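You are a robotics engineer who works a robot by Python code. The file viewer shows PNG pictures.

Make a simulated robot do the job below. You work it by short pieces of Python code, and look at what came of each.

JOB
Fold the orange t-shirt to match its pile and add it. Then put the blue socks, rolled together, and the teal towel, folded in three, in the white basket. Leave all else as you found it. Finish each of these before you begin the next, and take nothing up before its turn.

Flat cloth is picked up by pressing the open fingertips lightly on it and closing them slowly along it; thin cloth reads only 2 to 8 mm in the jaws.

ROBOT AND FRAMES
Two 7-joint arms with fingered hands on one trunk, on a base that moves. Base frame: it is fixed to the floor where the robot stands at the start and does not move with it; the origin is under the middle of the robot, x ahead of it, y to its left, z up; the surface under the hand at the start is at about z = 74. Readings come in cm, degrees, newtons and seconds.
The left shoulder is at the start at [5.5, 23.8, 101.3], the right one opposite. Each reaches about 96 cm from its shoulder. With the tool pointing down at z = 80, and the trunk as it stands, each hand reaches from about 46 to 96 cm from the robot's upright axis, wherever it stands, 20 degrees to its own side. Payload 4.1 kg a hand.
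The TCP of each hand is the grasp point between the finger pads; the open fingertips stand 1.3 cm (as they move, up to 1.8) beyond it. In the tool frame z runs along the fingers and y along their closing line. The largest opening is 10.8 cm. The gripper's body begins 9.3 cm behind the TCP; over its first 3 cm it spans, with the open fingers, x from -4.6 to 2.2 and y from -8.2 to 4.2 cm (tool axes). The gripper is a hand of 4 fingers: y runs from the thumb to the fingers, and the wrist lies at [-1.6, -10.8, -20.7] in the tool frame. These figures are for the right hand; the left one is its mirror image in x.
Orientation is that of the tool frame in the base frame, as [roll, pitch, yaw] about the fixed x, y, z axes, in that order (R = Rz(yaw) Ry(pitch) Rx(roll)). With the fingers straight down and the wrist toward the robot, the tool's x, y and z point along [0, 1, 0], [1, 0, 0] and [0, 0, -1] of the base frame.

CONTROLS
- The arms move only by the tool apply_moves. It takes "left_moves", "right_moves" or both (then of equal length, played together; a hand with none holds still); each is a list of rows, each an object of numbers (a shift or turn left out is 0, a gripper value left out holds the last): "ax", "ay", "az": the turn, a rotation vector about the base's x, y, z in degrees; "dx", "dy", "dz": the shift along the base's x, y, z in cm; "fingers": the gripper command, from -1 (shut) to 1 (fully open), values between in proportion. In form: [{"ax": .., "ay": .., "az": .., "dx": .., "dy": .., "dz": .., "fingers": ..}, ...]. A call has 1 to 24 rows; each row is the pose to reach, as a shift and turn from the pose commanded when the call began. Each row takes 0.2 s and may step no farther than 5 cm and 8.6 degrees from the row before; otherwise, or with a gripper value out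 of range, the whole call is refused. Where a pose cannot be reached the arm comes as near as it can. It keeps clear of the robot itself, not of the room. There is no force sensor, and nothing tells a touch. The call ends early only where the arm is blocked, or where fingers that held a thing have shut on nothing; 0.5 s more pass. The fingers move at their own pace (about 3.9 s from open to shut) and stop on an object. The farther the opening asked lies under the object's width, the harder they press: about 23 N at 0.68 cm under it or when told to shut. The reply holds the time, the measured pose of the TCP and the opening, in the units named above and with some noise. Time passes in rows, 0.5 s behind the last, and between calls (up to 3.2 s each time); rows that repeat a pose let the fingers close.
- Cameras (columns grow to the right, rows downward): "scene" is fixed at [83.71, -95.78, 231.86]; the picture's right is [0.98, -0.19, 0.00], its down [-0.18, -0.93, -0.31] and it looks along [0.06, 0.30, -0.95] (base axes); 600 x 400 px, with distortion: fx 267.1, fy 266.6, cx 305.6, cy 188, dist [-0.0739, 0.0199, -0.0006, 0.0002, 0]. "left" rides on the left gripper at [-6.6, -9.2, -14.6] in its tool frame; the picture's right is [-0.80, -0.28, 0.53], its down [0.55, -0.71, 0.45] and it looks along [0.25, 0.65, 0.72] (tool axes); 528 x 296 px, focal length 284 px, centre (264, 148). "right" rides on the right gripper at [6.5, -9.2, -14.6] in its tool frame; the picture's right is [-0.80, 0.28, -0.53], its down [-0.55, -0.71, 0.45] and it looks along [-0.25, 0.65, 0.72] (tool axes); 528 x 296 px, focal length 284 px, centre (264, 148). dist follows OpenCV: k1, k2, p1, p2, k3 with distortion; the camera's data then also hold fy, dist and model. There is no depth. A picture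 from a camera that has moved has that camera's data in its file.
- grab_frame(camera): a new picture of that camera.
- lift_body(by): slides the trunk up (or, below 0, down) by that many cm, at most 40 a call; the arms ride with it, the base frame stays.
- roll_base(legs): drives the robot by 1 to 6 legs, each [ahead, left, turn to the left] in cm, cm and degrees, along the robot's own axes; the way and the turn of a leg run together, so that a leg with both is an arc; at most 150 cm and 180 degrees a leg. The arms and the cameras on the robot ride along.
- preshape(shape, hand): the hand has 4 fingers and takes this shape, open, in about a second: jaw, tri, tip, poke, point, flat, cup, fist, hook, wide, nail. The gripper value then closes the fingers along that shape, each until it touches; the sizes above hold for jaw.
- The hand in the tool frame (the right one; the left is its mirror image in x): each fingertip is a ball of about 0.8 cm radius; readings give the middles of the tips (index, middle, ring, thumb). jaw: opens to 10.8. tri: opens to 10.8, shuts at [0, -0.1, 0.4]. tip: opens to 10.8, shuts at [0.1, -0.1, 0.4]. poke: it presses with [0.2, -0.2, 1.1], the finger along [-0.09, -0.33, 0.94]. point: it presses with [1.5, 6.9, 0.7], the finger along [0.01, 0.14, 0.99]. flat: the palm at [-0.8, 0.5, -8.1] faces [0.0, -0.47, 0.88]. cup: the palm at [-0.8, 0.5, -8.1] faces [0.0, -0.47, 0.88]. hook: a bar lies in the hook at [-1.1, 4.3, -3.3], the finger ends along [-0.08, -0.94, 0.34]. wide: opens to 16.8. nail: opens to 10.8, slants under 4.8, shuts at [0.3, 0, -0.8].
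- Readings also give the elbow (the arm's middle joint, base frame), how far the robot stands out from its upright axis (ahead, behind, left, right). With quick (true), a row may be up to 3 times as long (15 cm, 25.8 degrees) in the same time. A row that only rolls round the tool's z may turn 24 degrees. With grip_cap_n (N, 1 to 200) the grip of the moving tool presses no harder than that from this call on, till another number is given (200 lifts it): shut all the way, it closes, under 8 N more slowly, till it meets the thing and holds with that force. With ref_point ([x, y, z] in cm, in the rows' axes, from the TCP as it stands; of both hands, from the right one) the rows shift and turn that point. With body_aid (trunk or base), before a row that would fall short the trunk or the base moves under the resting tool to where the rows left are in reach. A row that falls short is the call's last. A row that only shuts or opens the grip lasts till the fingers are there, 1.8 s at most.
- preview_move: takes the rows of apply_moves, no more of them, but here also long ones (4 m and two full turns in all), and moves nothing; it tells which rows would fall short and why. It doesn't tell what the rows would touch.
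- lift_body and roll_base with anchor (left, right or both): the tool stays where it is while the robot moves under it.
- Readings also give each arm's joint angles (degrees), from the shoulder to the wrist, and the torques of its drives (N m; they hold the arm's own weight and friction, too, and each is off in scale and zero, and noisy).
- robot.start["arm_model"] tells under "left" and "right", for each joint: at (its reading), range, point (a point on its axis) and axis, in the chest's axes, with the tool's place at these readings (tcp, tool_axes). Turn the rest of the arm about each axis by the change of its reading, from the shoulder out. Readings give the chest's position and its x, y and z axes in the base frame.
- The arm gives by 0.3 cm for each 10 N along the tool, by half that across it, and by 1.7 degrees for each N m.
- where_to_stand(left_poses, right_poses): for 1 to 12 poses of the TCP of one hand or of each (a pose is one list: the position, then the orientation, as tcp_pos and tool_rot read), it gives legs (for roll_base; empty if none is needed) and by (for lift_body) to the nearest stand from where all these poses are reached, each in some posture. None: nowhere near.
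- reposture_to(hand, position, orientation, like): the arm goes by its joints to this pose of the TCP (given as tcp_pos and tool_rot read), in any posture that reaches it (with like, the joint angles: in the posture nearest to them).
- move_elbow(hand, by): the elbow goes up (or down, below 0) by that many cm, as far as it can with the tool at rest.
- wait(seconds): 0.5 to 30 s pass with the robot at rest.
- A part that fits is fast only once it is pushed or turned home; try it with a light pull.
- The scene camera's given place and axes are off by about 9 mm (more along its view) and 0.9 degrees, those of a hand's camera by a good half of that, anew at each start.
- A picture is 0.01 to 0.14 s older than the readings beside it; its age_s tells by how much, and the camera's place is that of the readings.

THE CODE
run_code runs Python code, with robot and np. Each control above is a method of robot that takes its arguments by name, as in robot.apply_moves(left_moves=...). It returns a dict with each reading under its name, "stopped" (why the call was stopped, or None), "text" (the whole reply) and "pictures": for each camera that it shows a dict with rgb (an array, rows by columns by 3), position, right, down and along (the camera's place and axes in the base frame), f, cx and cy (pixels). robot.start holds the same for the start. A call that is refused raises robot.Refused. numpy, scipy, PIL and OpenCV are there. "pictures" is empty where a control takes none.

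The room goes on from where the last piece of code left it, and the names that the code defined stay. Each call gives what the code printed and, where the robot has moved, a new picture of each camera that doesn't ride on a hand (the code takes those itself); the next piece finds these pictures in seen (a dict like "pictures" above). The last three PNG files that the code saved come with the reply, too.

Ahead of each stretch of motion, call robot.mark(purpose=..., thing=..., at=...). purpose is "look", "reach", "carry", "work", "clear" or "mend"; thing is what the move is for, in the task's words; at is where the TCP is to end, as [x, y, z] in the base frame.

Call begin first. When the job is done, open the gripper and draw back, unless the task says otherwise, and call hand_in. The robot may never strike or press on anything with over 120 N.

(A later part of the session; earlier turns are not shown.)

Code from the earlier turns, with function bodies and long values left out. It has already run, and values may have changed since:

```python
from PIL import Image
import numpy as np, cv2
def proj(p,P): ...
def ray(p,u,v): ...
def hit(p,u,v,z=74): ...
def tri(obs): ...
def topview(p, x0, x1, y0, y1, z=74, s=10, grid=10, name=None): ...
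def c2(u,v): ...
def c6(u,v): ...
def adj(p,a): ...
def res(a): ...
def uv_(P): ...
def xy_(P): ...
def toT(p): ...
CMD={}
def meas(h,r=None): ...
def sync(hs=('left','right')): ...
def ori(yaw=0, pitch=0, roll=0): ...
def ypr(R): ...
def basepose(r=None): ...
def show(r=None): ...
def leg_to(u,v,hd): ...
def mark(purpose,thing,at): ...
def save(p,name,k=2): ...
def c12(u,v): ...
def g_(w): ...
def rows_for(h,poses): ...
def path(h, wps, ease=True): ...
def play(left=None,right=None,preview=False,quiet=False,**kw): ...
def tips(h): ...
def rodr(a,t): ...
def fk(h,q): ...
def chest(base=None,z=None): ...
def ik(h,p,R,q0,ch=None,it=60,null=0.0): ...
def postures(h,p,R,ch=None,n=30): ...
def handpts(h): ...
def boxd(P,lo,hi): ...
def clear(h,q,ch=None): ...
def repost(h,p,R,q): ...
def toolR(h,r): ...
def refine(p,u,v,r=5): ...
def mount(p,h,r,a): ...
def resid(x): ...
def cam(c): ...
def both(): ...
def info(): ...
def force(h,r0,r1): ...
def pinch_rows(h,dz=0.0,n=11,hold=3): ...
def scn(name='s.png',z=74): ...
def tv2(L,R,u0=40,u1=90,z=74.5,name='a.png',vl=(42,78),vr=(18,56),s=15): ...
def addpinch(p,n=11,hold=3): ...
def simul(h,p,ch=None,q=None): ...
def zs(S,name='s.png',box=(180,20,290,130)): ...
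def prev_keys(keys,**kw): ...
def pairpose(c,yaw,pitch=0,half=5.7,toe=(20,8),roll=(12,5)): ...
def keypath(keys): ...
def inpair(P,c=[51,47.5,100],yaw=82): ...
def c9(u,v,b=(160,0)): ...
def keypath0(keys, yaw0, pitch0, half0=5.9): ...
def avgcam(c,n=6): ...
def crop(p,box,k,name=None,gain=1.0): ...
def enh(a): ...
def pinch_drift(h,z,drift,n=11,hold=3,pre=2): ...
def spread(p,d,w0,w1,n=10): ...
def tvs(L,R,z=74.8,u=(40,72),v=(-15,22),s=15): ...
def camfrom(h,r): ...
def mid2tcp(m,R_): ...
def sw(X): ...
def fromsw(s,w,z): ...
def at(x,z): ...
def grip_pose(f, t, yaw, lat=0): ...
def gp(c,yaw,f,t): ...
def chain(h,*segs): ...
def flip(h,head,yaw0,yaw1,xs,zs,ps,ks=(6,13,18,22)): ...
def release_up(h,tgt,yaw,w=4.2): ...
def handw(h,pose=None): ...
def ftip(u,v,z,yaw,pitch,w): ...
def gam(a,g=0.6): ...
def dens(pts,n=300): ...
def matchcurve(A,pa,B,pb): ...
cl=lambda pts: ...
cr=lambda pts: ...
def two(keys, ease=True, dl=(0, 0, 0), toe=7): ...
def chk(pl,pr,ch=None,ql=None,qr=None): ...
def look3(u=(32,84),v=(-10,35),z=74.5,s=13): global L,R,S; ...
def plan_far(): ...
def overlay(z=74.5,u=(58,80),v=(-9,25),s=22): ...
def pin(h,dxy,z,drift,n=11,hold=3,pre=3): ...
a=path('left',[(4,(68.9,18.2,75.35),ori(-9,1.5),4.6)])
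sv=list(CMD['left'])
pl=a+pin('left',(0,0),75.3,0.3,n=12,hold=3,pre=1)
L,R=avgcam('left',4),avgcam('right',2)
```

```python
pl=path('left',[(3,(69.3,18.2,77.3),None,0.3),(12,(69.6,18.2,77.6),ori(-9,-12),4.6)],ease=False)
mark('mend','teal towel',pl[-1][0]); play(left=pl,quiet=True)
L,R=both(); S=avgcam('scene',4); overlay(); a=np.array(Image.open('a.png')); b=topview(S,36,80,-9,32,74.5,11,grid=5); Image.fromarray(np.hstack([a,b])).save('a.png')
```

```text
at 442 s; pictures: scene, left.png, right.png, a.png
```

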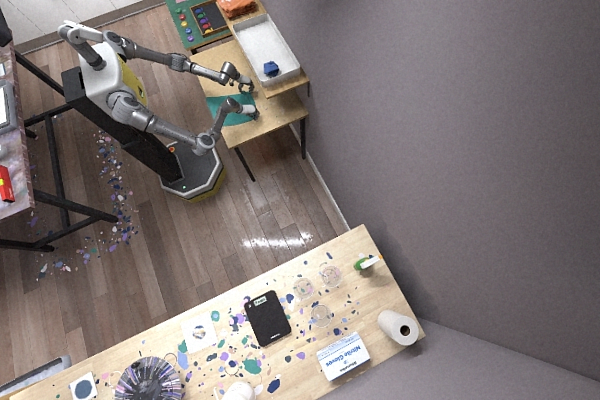

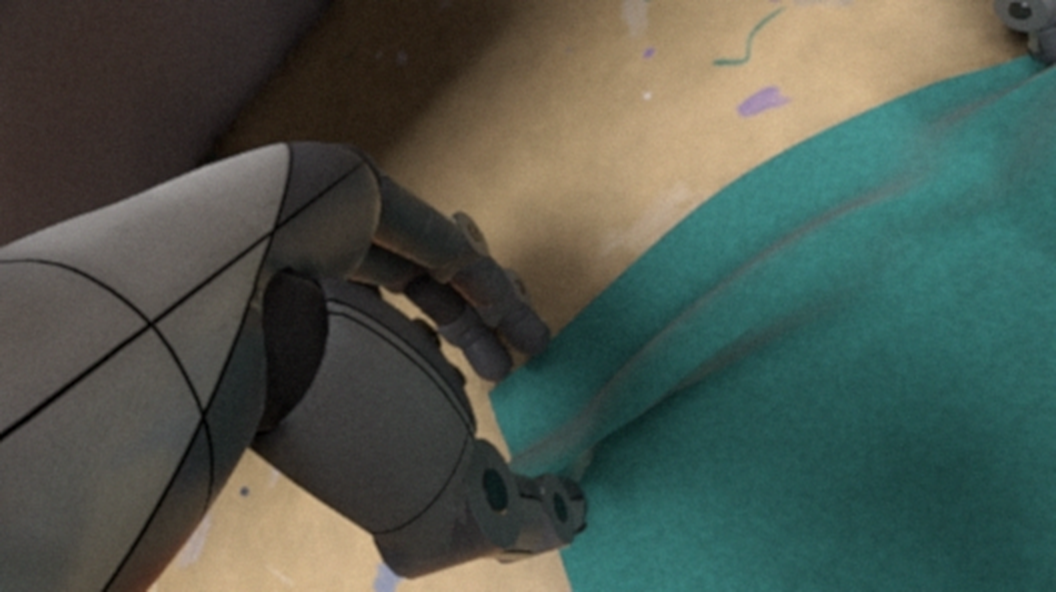

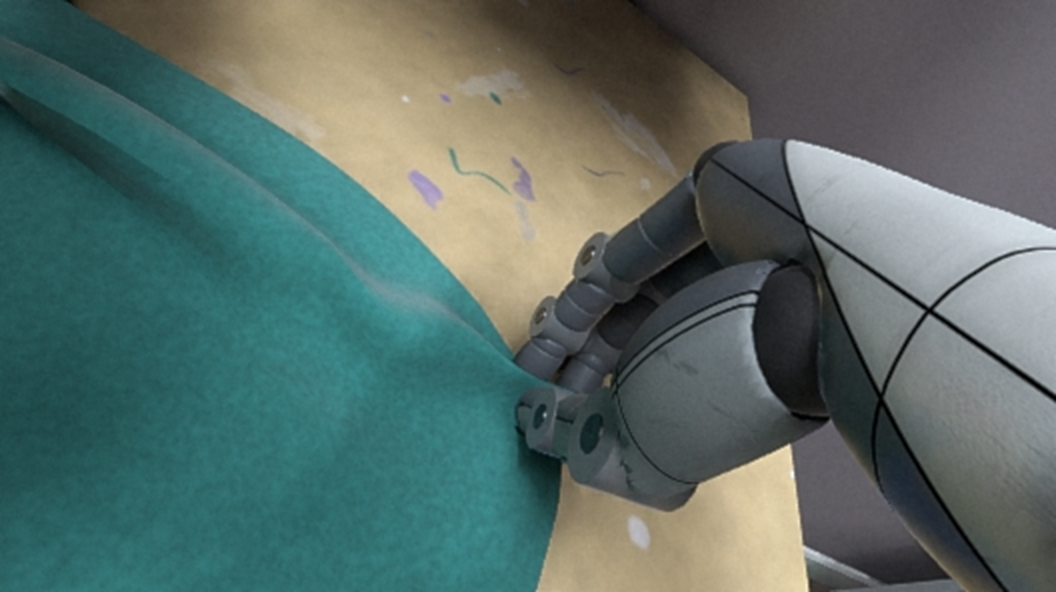

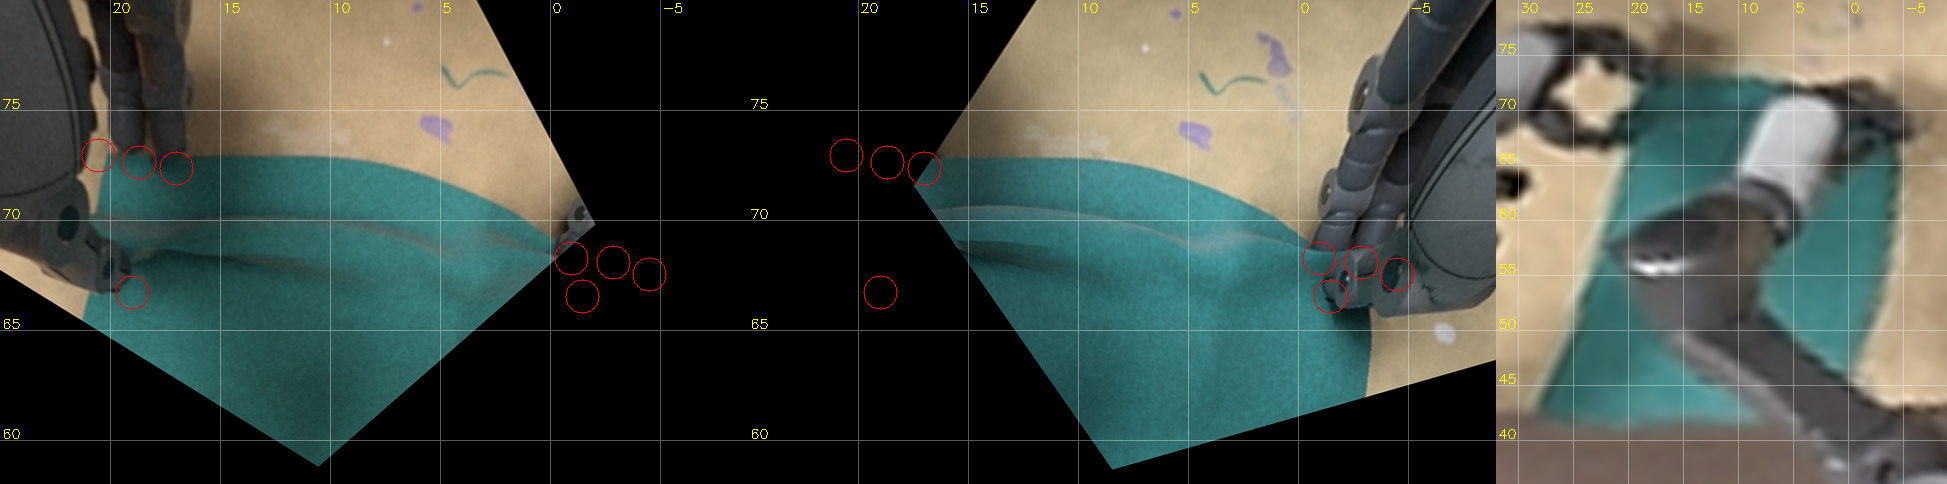

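```python
W=4.2
s1=[(4,*ftip(72.2,17.7,74.97,-8,-16,W))]
s2=[(7,*ftip(75.2,17.5,74.97,-8,-16,W))]
s3=[(5,*ftip(75.2,17.5,74.95,-8,2,W))]
pl=chain('left',(s1,True),(s2,True),(s3,True)); print(pl[-1][0]); simul('left',pl)
mark('mend','teal towel',pl[-1][0]); play(left=pl); info()
L,R=both(); overlay()
```

```text
[72.31614807 17.90529896 75.24854779]
left margin 30 err 0.0 shelf 3.5 q [ 36.  11. -49.  67.   5. -55.  50.]
t 445.8 stopped None base [ 1.1 14.2  0.6] chest z 128.62
left [72.35 17.85 75.52] [-8.   1.9  0. ] w 4.29 elb [33. 41. 99.] q [36.2, 10.8, -49.6, 67.7, 5.1, -55.5, 50.8]
right [66.9  -1.69 75.51] [-5.9  1.2 -0.1] w 1.03 elb [ 34. -27. 104.] q [38.0, 35.7, -71.0, 88.8, 9.2, -62.1, 84.1]
left tips [[-0.84, 3.11, 0.42], [0.98, 3.01, 0.46], [2.82, 2.89, 0.03], [0.21, -2.93, 0.27]] tipz [75.2  75.16 75.59 75.15] err [ 0.04 -0.05  0.27] tq [20.48, 1.31, 5.32, 5.35, -0.81, 0.11, -0.03]
right tips [[0.86, 1.27, 0.41], [-1.05, 1.29, 0.37], [-2.74, 0.9, 0.09], [0.16, -0.39, 0.06]] tipz [75.13 75.17 75.44 75.44] err [-0.    0.01  0.11] tq [17.47, 6.55, 8.4, 3.89, -0.57, -0.33, -0.39]
at 446 s; pictures: scene, left.png, right.png, a.png
```

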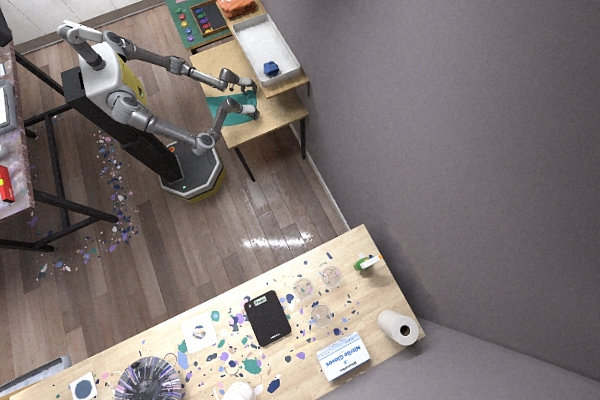

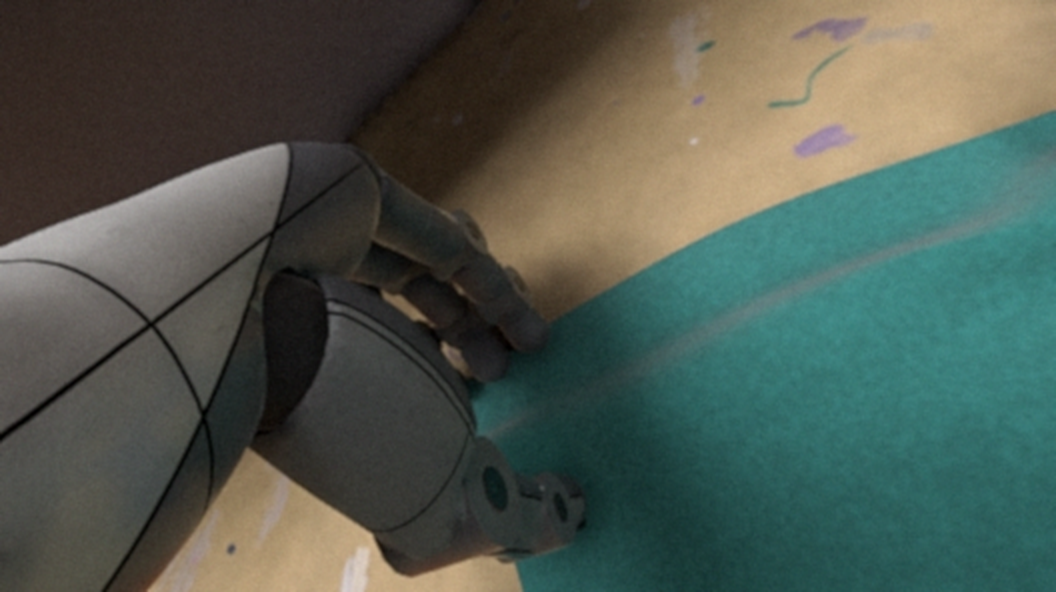

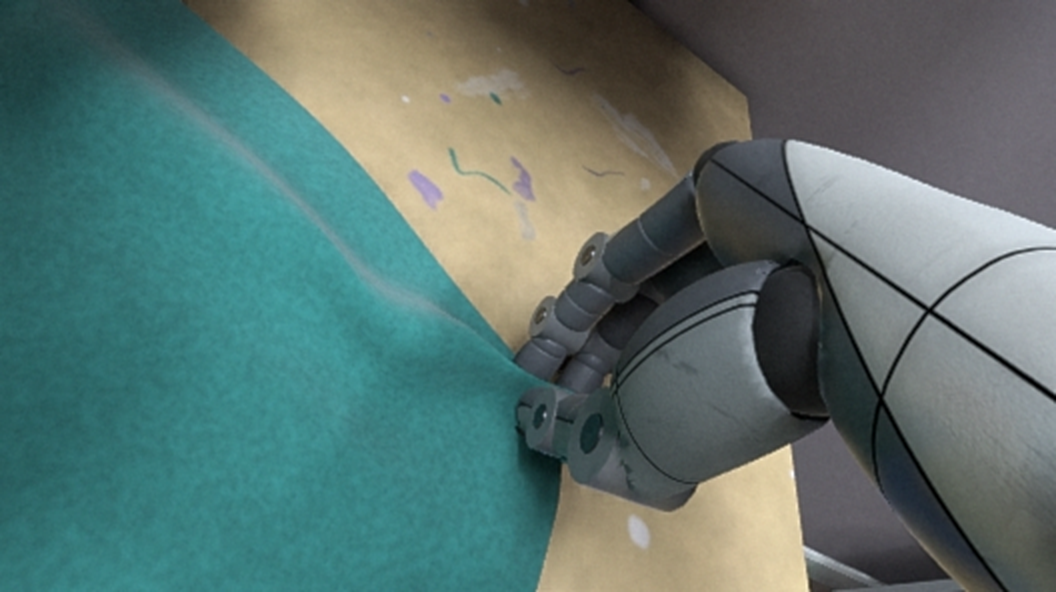

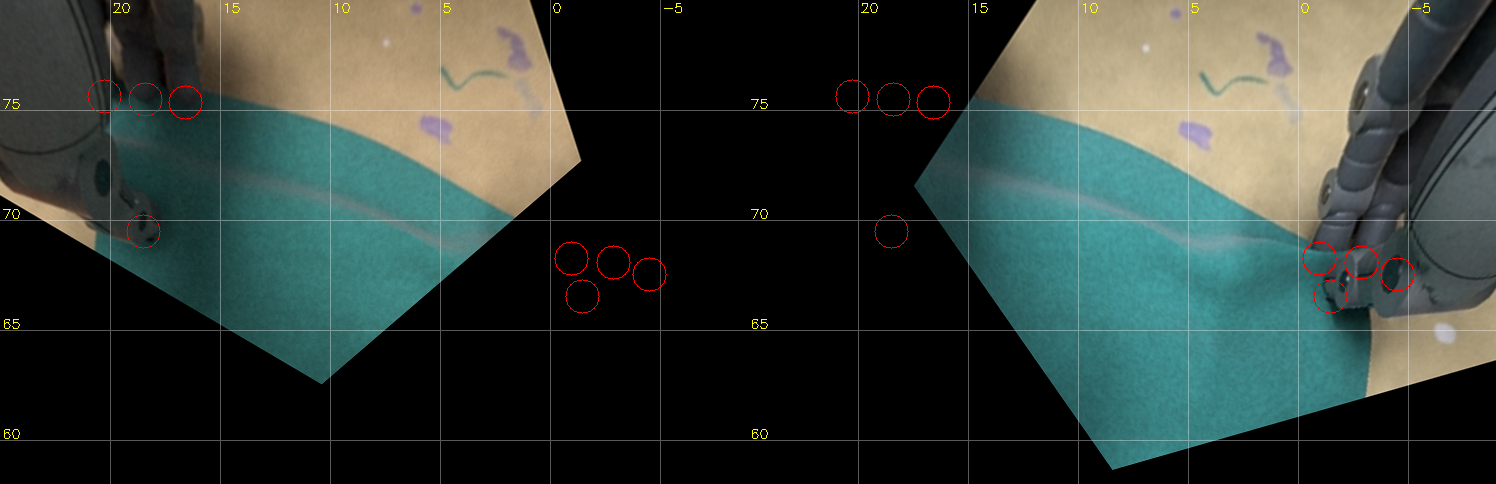

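```python
pl=pin('left',(0,0),75.25,-0.5,n=12,hold=3,pre=1)
play(left=pl); info()
L,R=avgcam('left',4),avgcam('right',2); Image.fromarray(gam(crop(L,(0,0,528,296),2))).save('left.png'); save(R,'right.png'); S=avgcam('scene',4); topview(S,36,80,-9,32,74.5,16,grid=5,name='s.png'); _=0
```

```text
t 451.0 stopped None base [ 1.1 14.2  0.6] chest z 128.61
left [71.95 17.89 75.45] [-8.   2.1 -0.1] w 1.04 elb [33. 41. 99.] q [35.4, 11.1, -49.5, 68.8, 4.5, -55.8, 51.1]
right [66.9  -1.69 75.52] [-5.9  1.2 -0.1] w 1.03 elb [ 34. -27. 104.] q [38.0, 35.8, -71.0, 88.8, 9.2, -62.2, 84.1]
left tips [[-0.83, 1.26, 0.4], [1.01, 1.25, 0.34], [2.8, 0.76, 0.08], [-0.18, -0.49, 0.0]] tipz [75.1  75.15 75.39 75.43] err [ 0.13 -0.08  0.2 ] tq [19.65, 1.78, 4.87, 5.4, -0.7, -0.09, 0.04]
right tips [[0.86, 1.27, 0.41], [-1.05, 1.29, 0.37], [-2.74, 0.9, 0.09], [0.16, -0.39, 0.06]] tipz [75.14 75.18 75.45 75.45] err [-0.    0.01  0.12] tq [17.29, 6.6, 8.74, 3.62, -0.64, -0.24, -0.35]
at 451 s; pictures: scene, left.png, right.png, s.png
```

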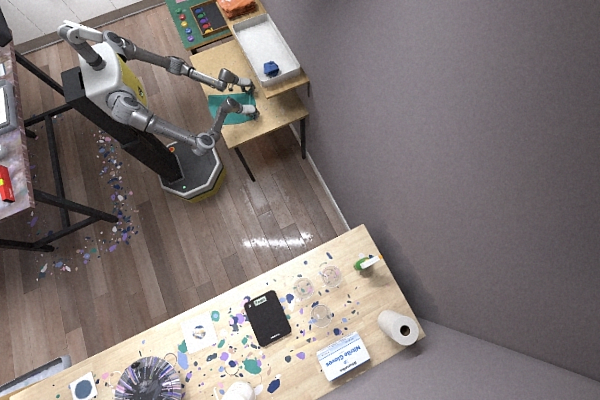

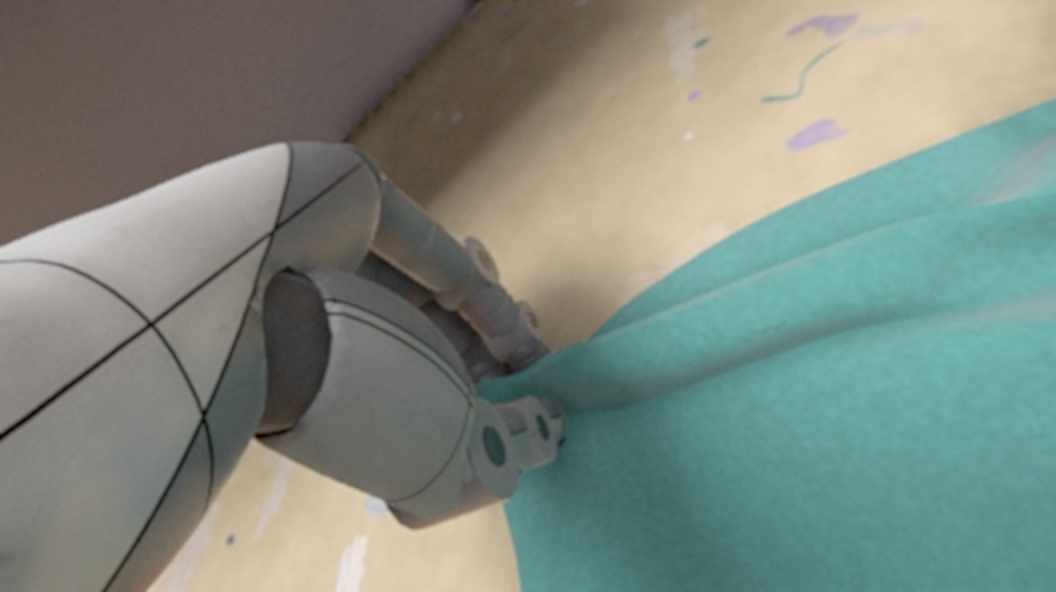

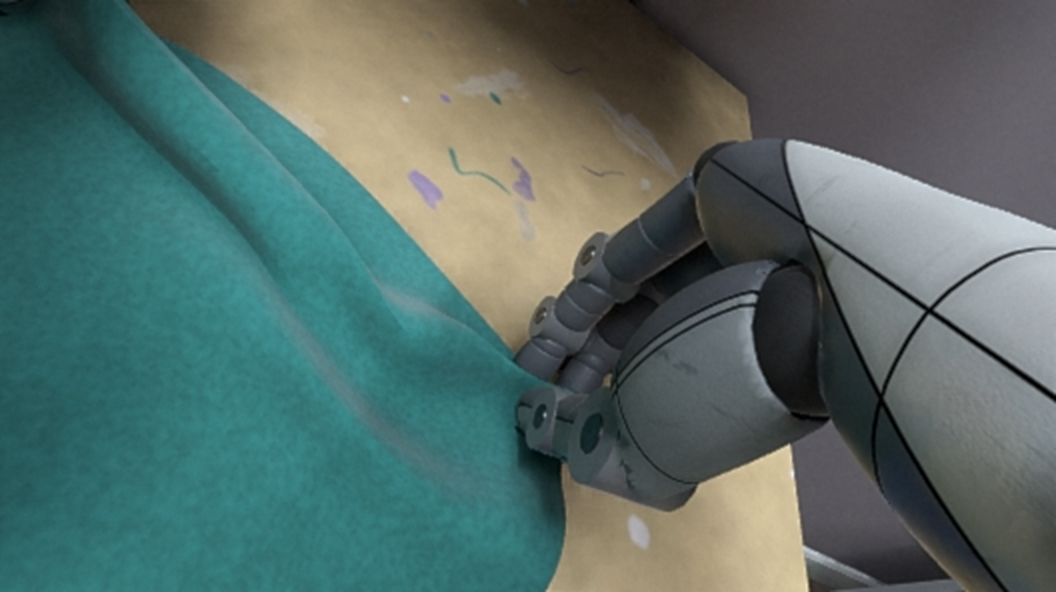

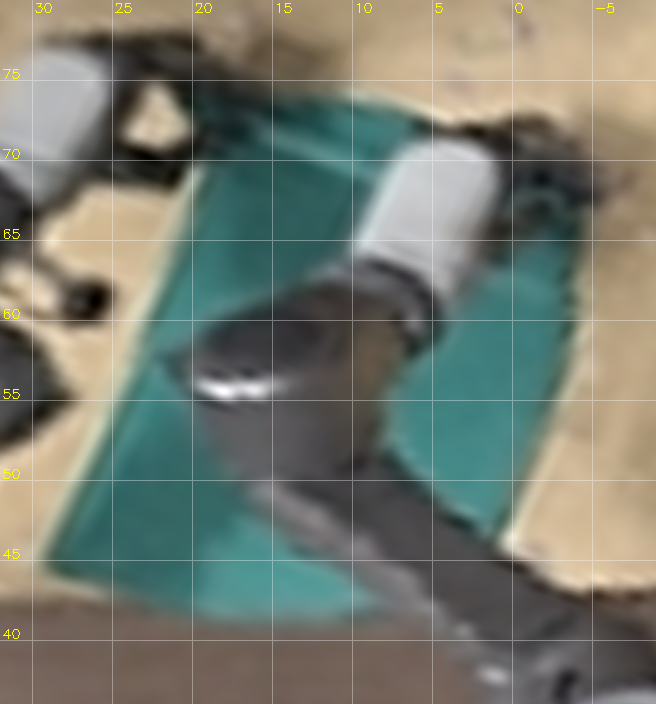

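```python
pl=path('left',[(3,(72.1,18.8,76.4),ori(-8,1),None),(9,(73.2,23,76.8),ori(-7,0),None),(15,(73.6,27.4,77),ori(-6,0),None)])
pr=path('right',[(3,(67.8,-0.9,76.4),ori(-4,1),None),(9,(71,3,76.8),ori(1,0),None),(15,(73.6,7.1,77),ori(6,0),None)])
chk(pl,pr); mark('work','teal towel',pr[-1][0]); play(left=pl,right=pr)
look3(u=(36,82),v=(-3,38),s=14)
```

```text
left margin 34 err 0.0 shelf 8.6 q [ 35.  20. -46.  73.  14. -56.  45.]
right margin 48 err 0.0 shelf 8.6 q [ 49.  25. -74.  72.  21. -52.  71.]
gap 4.2
t 455.3 stopped None base [ 1.1 14.2  0.6] chest z 128.58
left [73.63 27.46 76.92] [-5.9  0.2  0. ] w 0.46 elb [ 33.  47. 100.] q [34.8, 20.0, -45.7, 74.0, 12.9, -57.0, 45.5]
right [73.6   7.06 76.97] [ 5.8 -0.1  0. ] w 1.03 elb [ 39. -19. 107.] q [48.7, 25.7, -73.7, 73.6, 20.2, -53.1, 71.5]
at 455 s; pictures: scene, left.png, right.png, a.png
```

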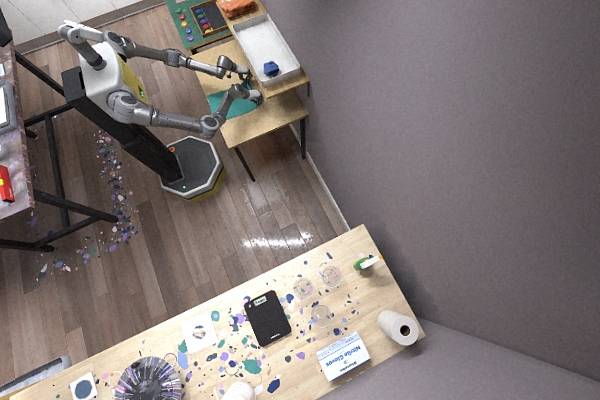

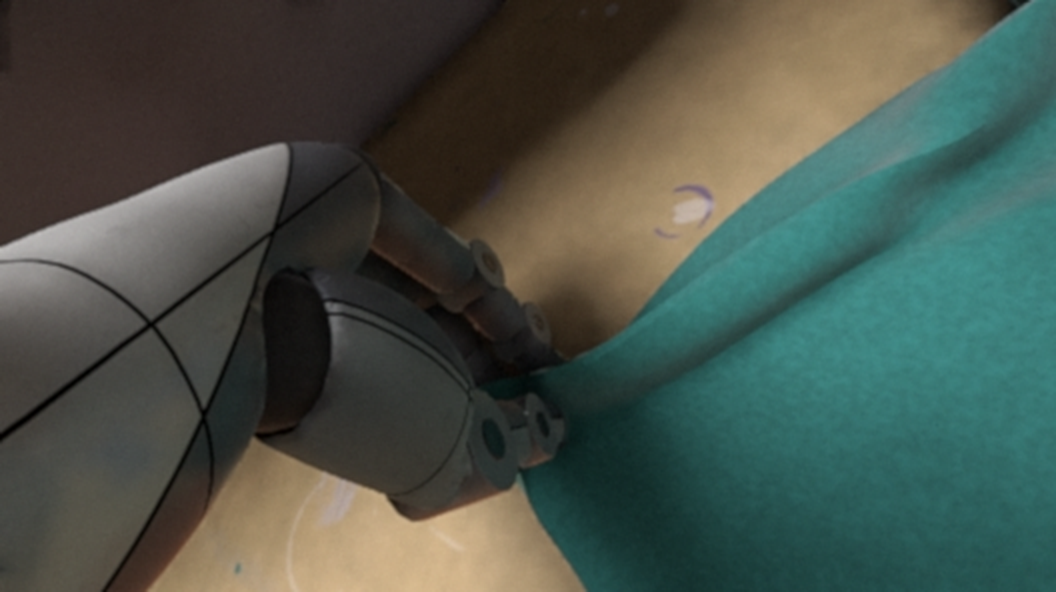

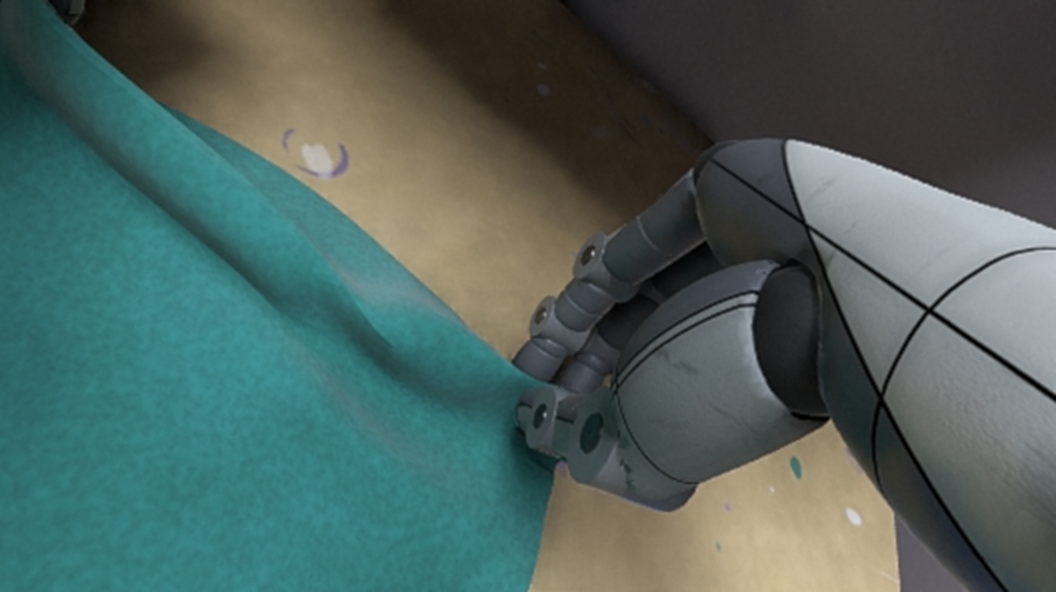

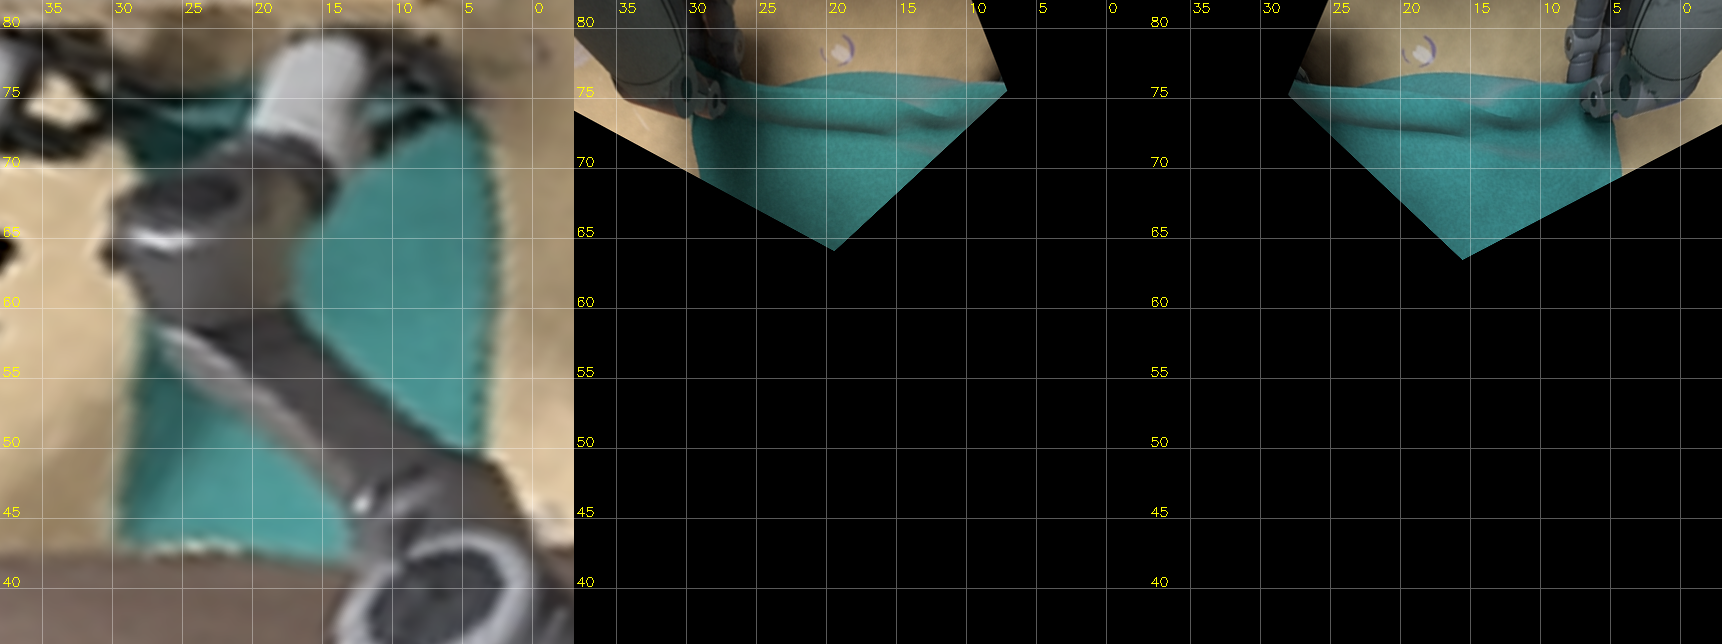

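```python
pl,pr=two([(6,71,17.2,81.5,8,10.15),(12,65.7,17.2,81.5,22,10.15),(19,61.3,17.2,77.4,35,10.15)],toe=6); chk(pl,pr)
mark('work','teal towel',pr[-1][0]); play(left=pl,right=pr)
look3(u=(36,82),v=(-3,38),z=75.3,s=14)
```

```text
left margin 38 err 0.0 shelf 8.2 q [  1.  15. -34.  87. -58. -26.  77.]
right margin 49 err 0.0 shelf 8.2 q [ 25.  30. -74.  87. -49. -57. 107.]
gap 5.3
t 460.4 stopped None base [ 1.1 14.2  0.6] chest z 128.59
left [61.24 27.29 77.45] [-6.1 34.8 -0.2] w 0.13 elb [11. 47. 91.] q [0.8, 15.2, -34.4, 87.7, -56.8, -26.9, 76.7]
right [61.29  7.01 77.32] [ 5.9 35.   0. ] w 0.76 elb [ 26. -25.  98.] q [24.7, 30.4, -74.5, 87.0, -49.1, -57.4, 107.2]
at 460 s; pictures: scene, left.png, right.png, a.png
```

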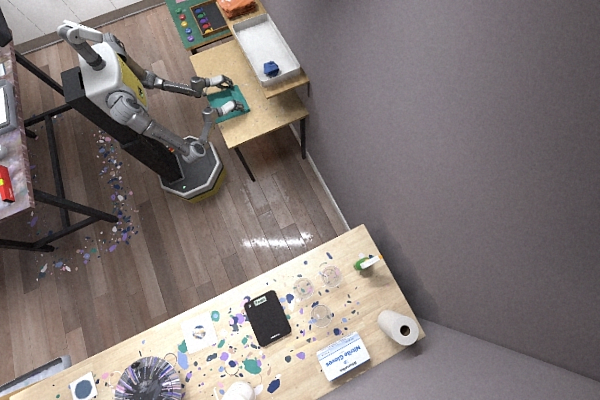

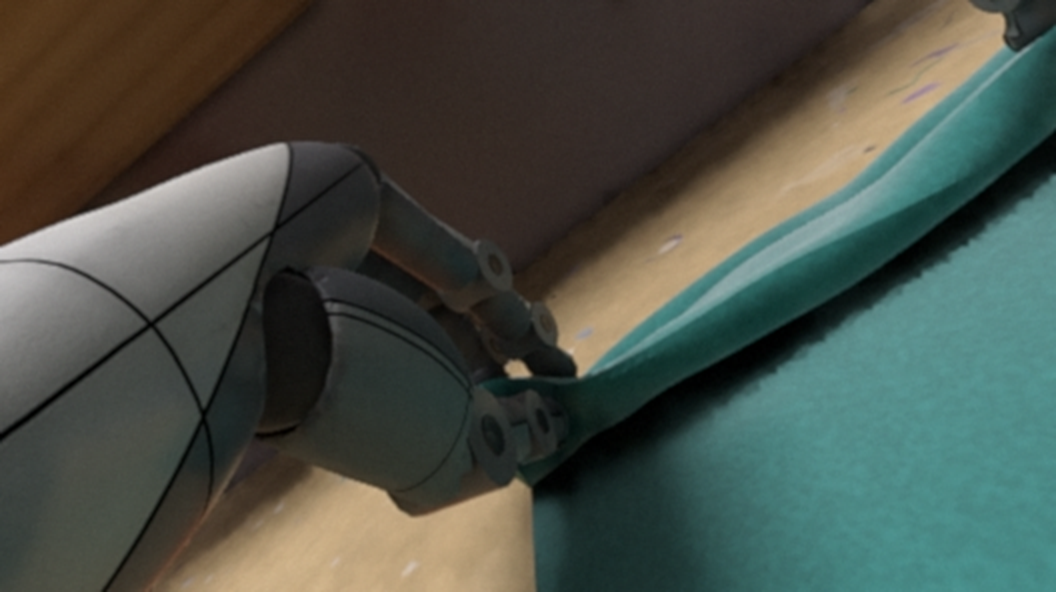

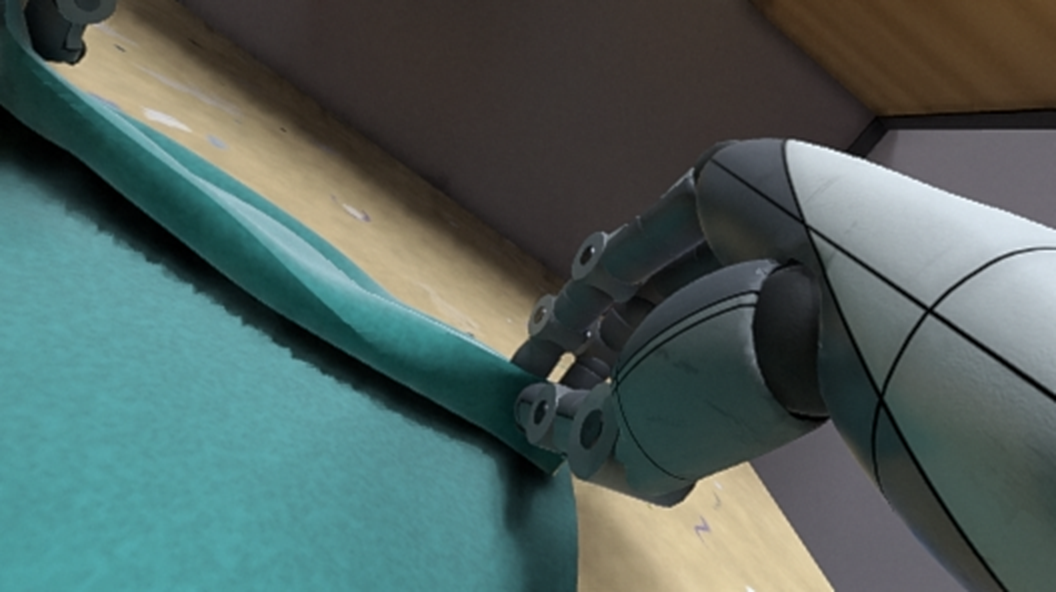

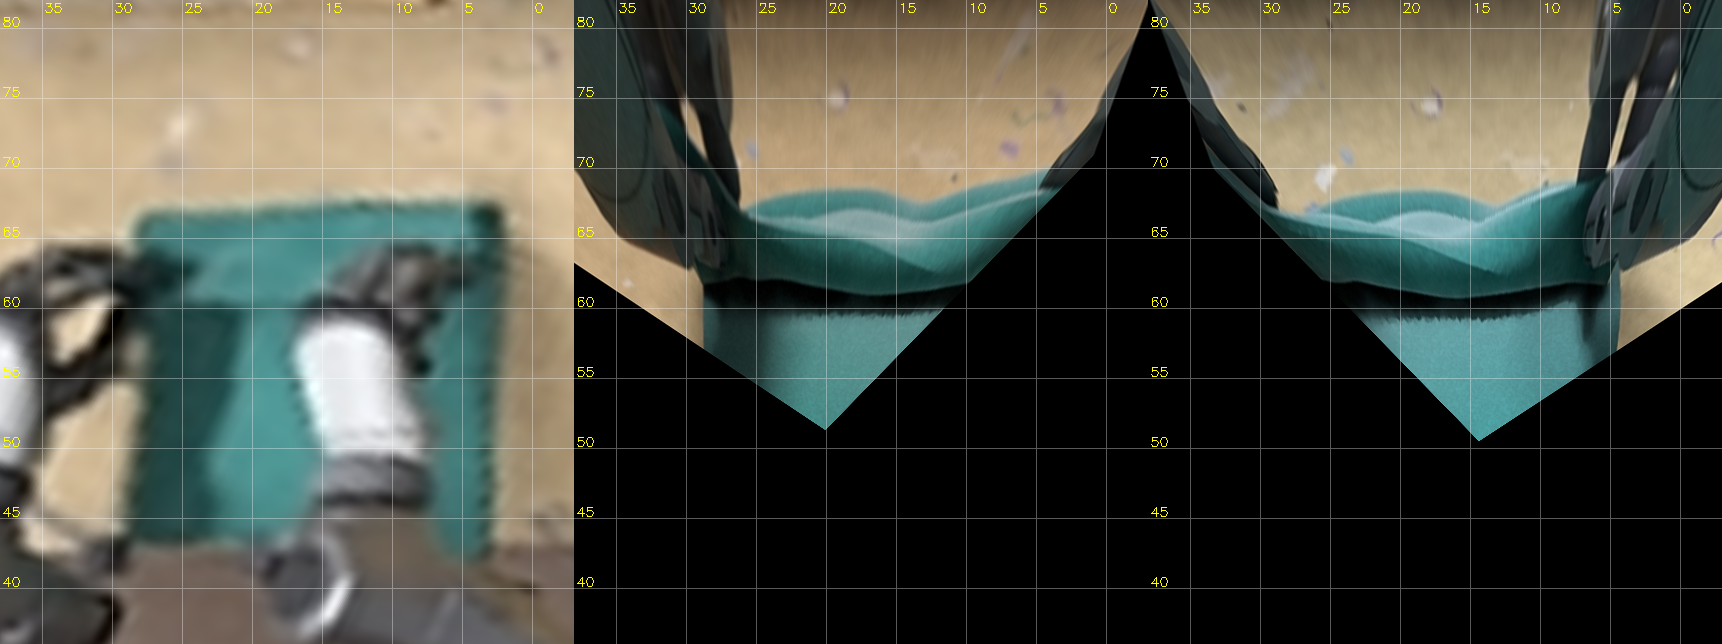

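```python
def rel(h,du):
    P,R_,g=CMD[h]; y=R_.apply([0,1,0]); P1=P+[du,0,-0.3]; yw=ypr(R_)[0]
    return chain(h,([(3,P1,None,None)],False),([(6,P1+0.3*y+[-0.6,0,0],None,3.2),(10,P1+[-1.5,0,3],ori(yw,24),4.2),(17,(P1[0]-4,P1[1]+np.sign(-yw)*1.0,85),ori(yw,0),4.2)],False))
pl,pr=rel('left',0.0),rel('right',-1.2); chk(pl,pr)
mark('clear','teal towel',pr[-1][0]); play(left=pl,right=pr)
look3(u=(38,74),v=(-3,36),z=75.2,s=16)
```

```text
left margin 29 err 0.0 shelf 17.0 q [ 18.  27. -43. 115.   6. -81.  48.]
right margin 28 err 0.0 shelf 18.2 q [ 35.  37. -69. 116.   9. -81.  76.]
gap 6.5
t 465.7 stopped None base [ 1.1 14.2  0.6] chest z 128.55
left [57.34 28.27 84.95] [-5.9 -0.   0. ] w 4.07 elb [22. 53. 96.] q [17.7, 26.7, -42.6, 115.6, 5.1, -81.8, 47.7]
right [56.07  5.99 84.97] [ 6.  -0.1 -0.1] w 3.97 elb [ 32. -28. 104.] q [35.3, 37.1, -68.8, 117.1, 9.3, -81.2, 76.6]
at 466 s; pictures: scene, left.png, right.png, a.png
```

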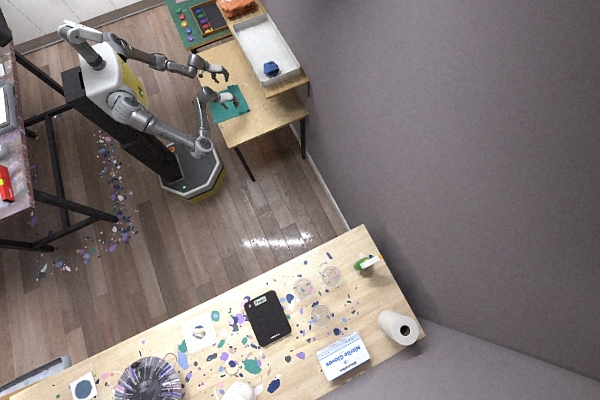

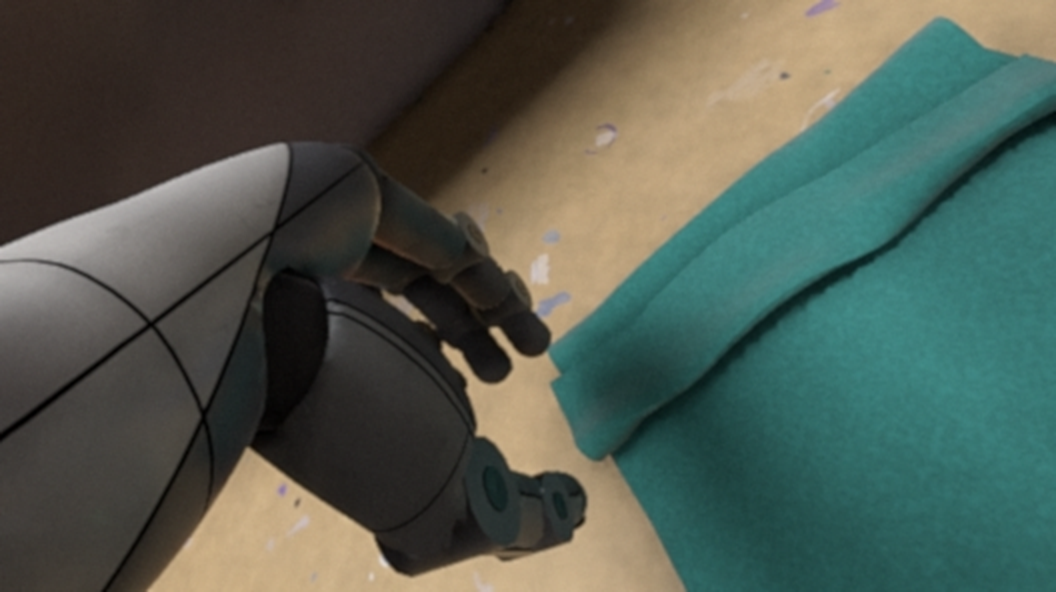

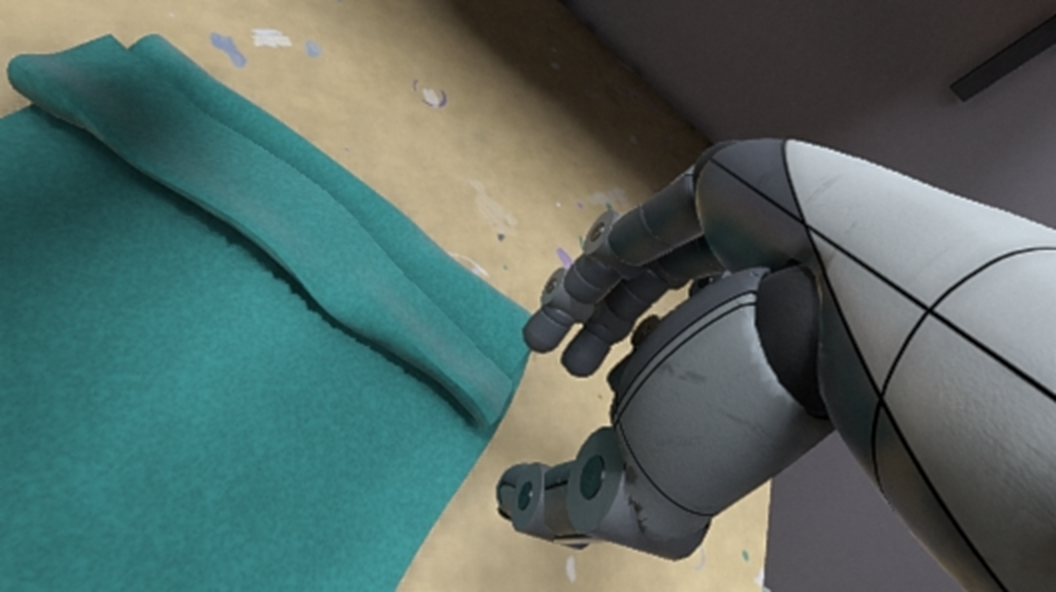

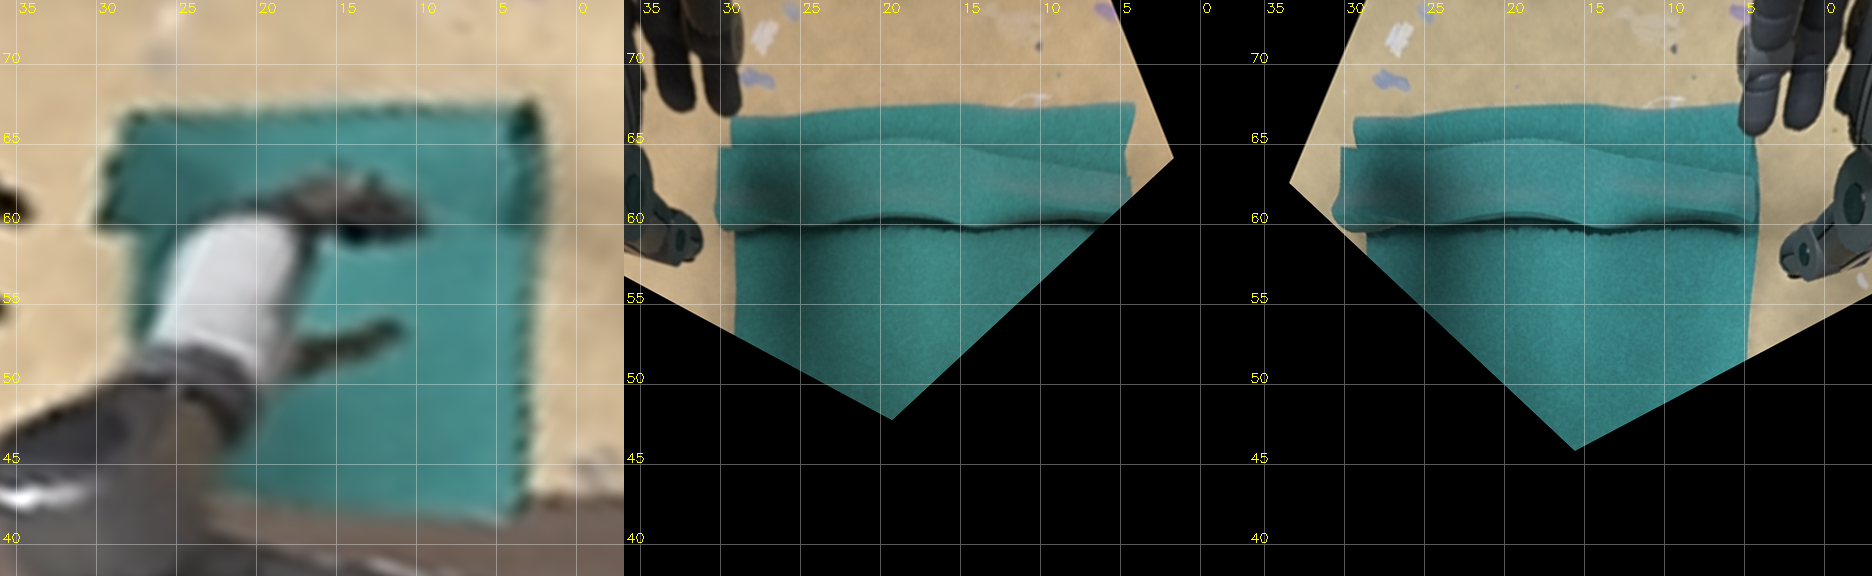

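```python
print('lip corners',tri([(L,*c2(552,385)),(R,*c2(110,36))]),tri([(L,*c2(1025,55)),(R,*c2(515,378))]))
print('fold corner',tri([(L,*c2(549,352)),(R,*c2(152,35))]))
print('loop corner',tri([(L,*c2(597,460)),(R,*c2(10,72))]))
L,R=avgcam('left',8),avgcam('right',8)
Image.fromarray(gam(crop(L,(265,0,528,245),4),0.7)).save('l.png'); Image.fromarray(gam(crop(R,(0,5,280,235),4),0.7)).save('r.png')
```

```text
lip corners (array([64.58157666, 29.98260769, 75.3469076 ]), array([0.05, 0.05])) (array([62.84302001,  4.59838153, 75.55728838]), array([0.14, 0.14]))
fold corner (array([66.27463614, 29.22674613, 75.4046756 ]), array([0.02, 0.02]))
loop corner (array([59.365324  , 29.52194332, 76.13308835]), array([0.11, 0.11]))
at 466 s; pictures: l.png, r.png
```

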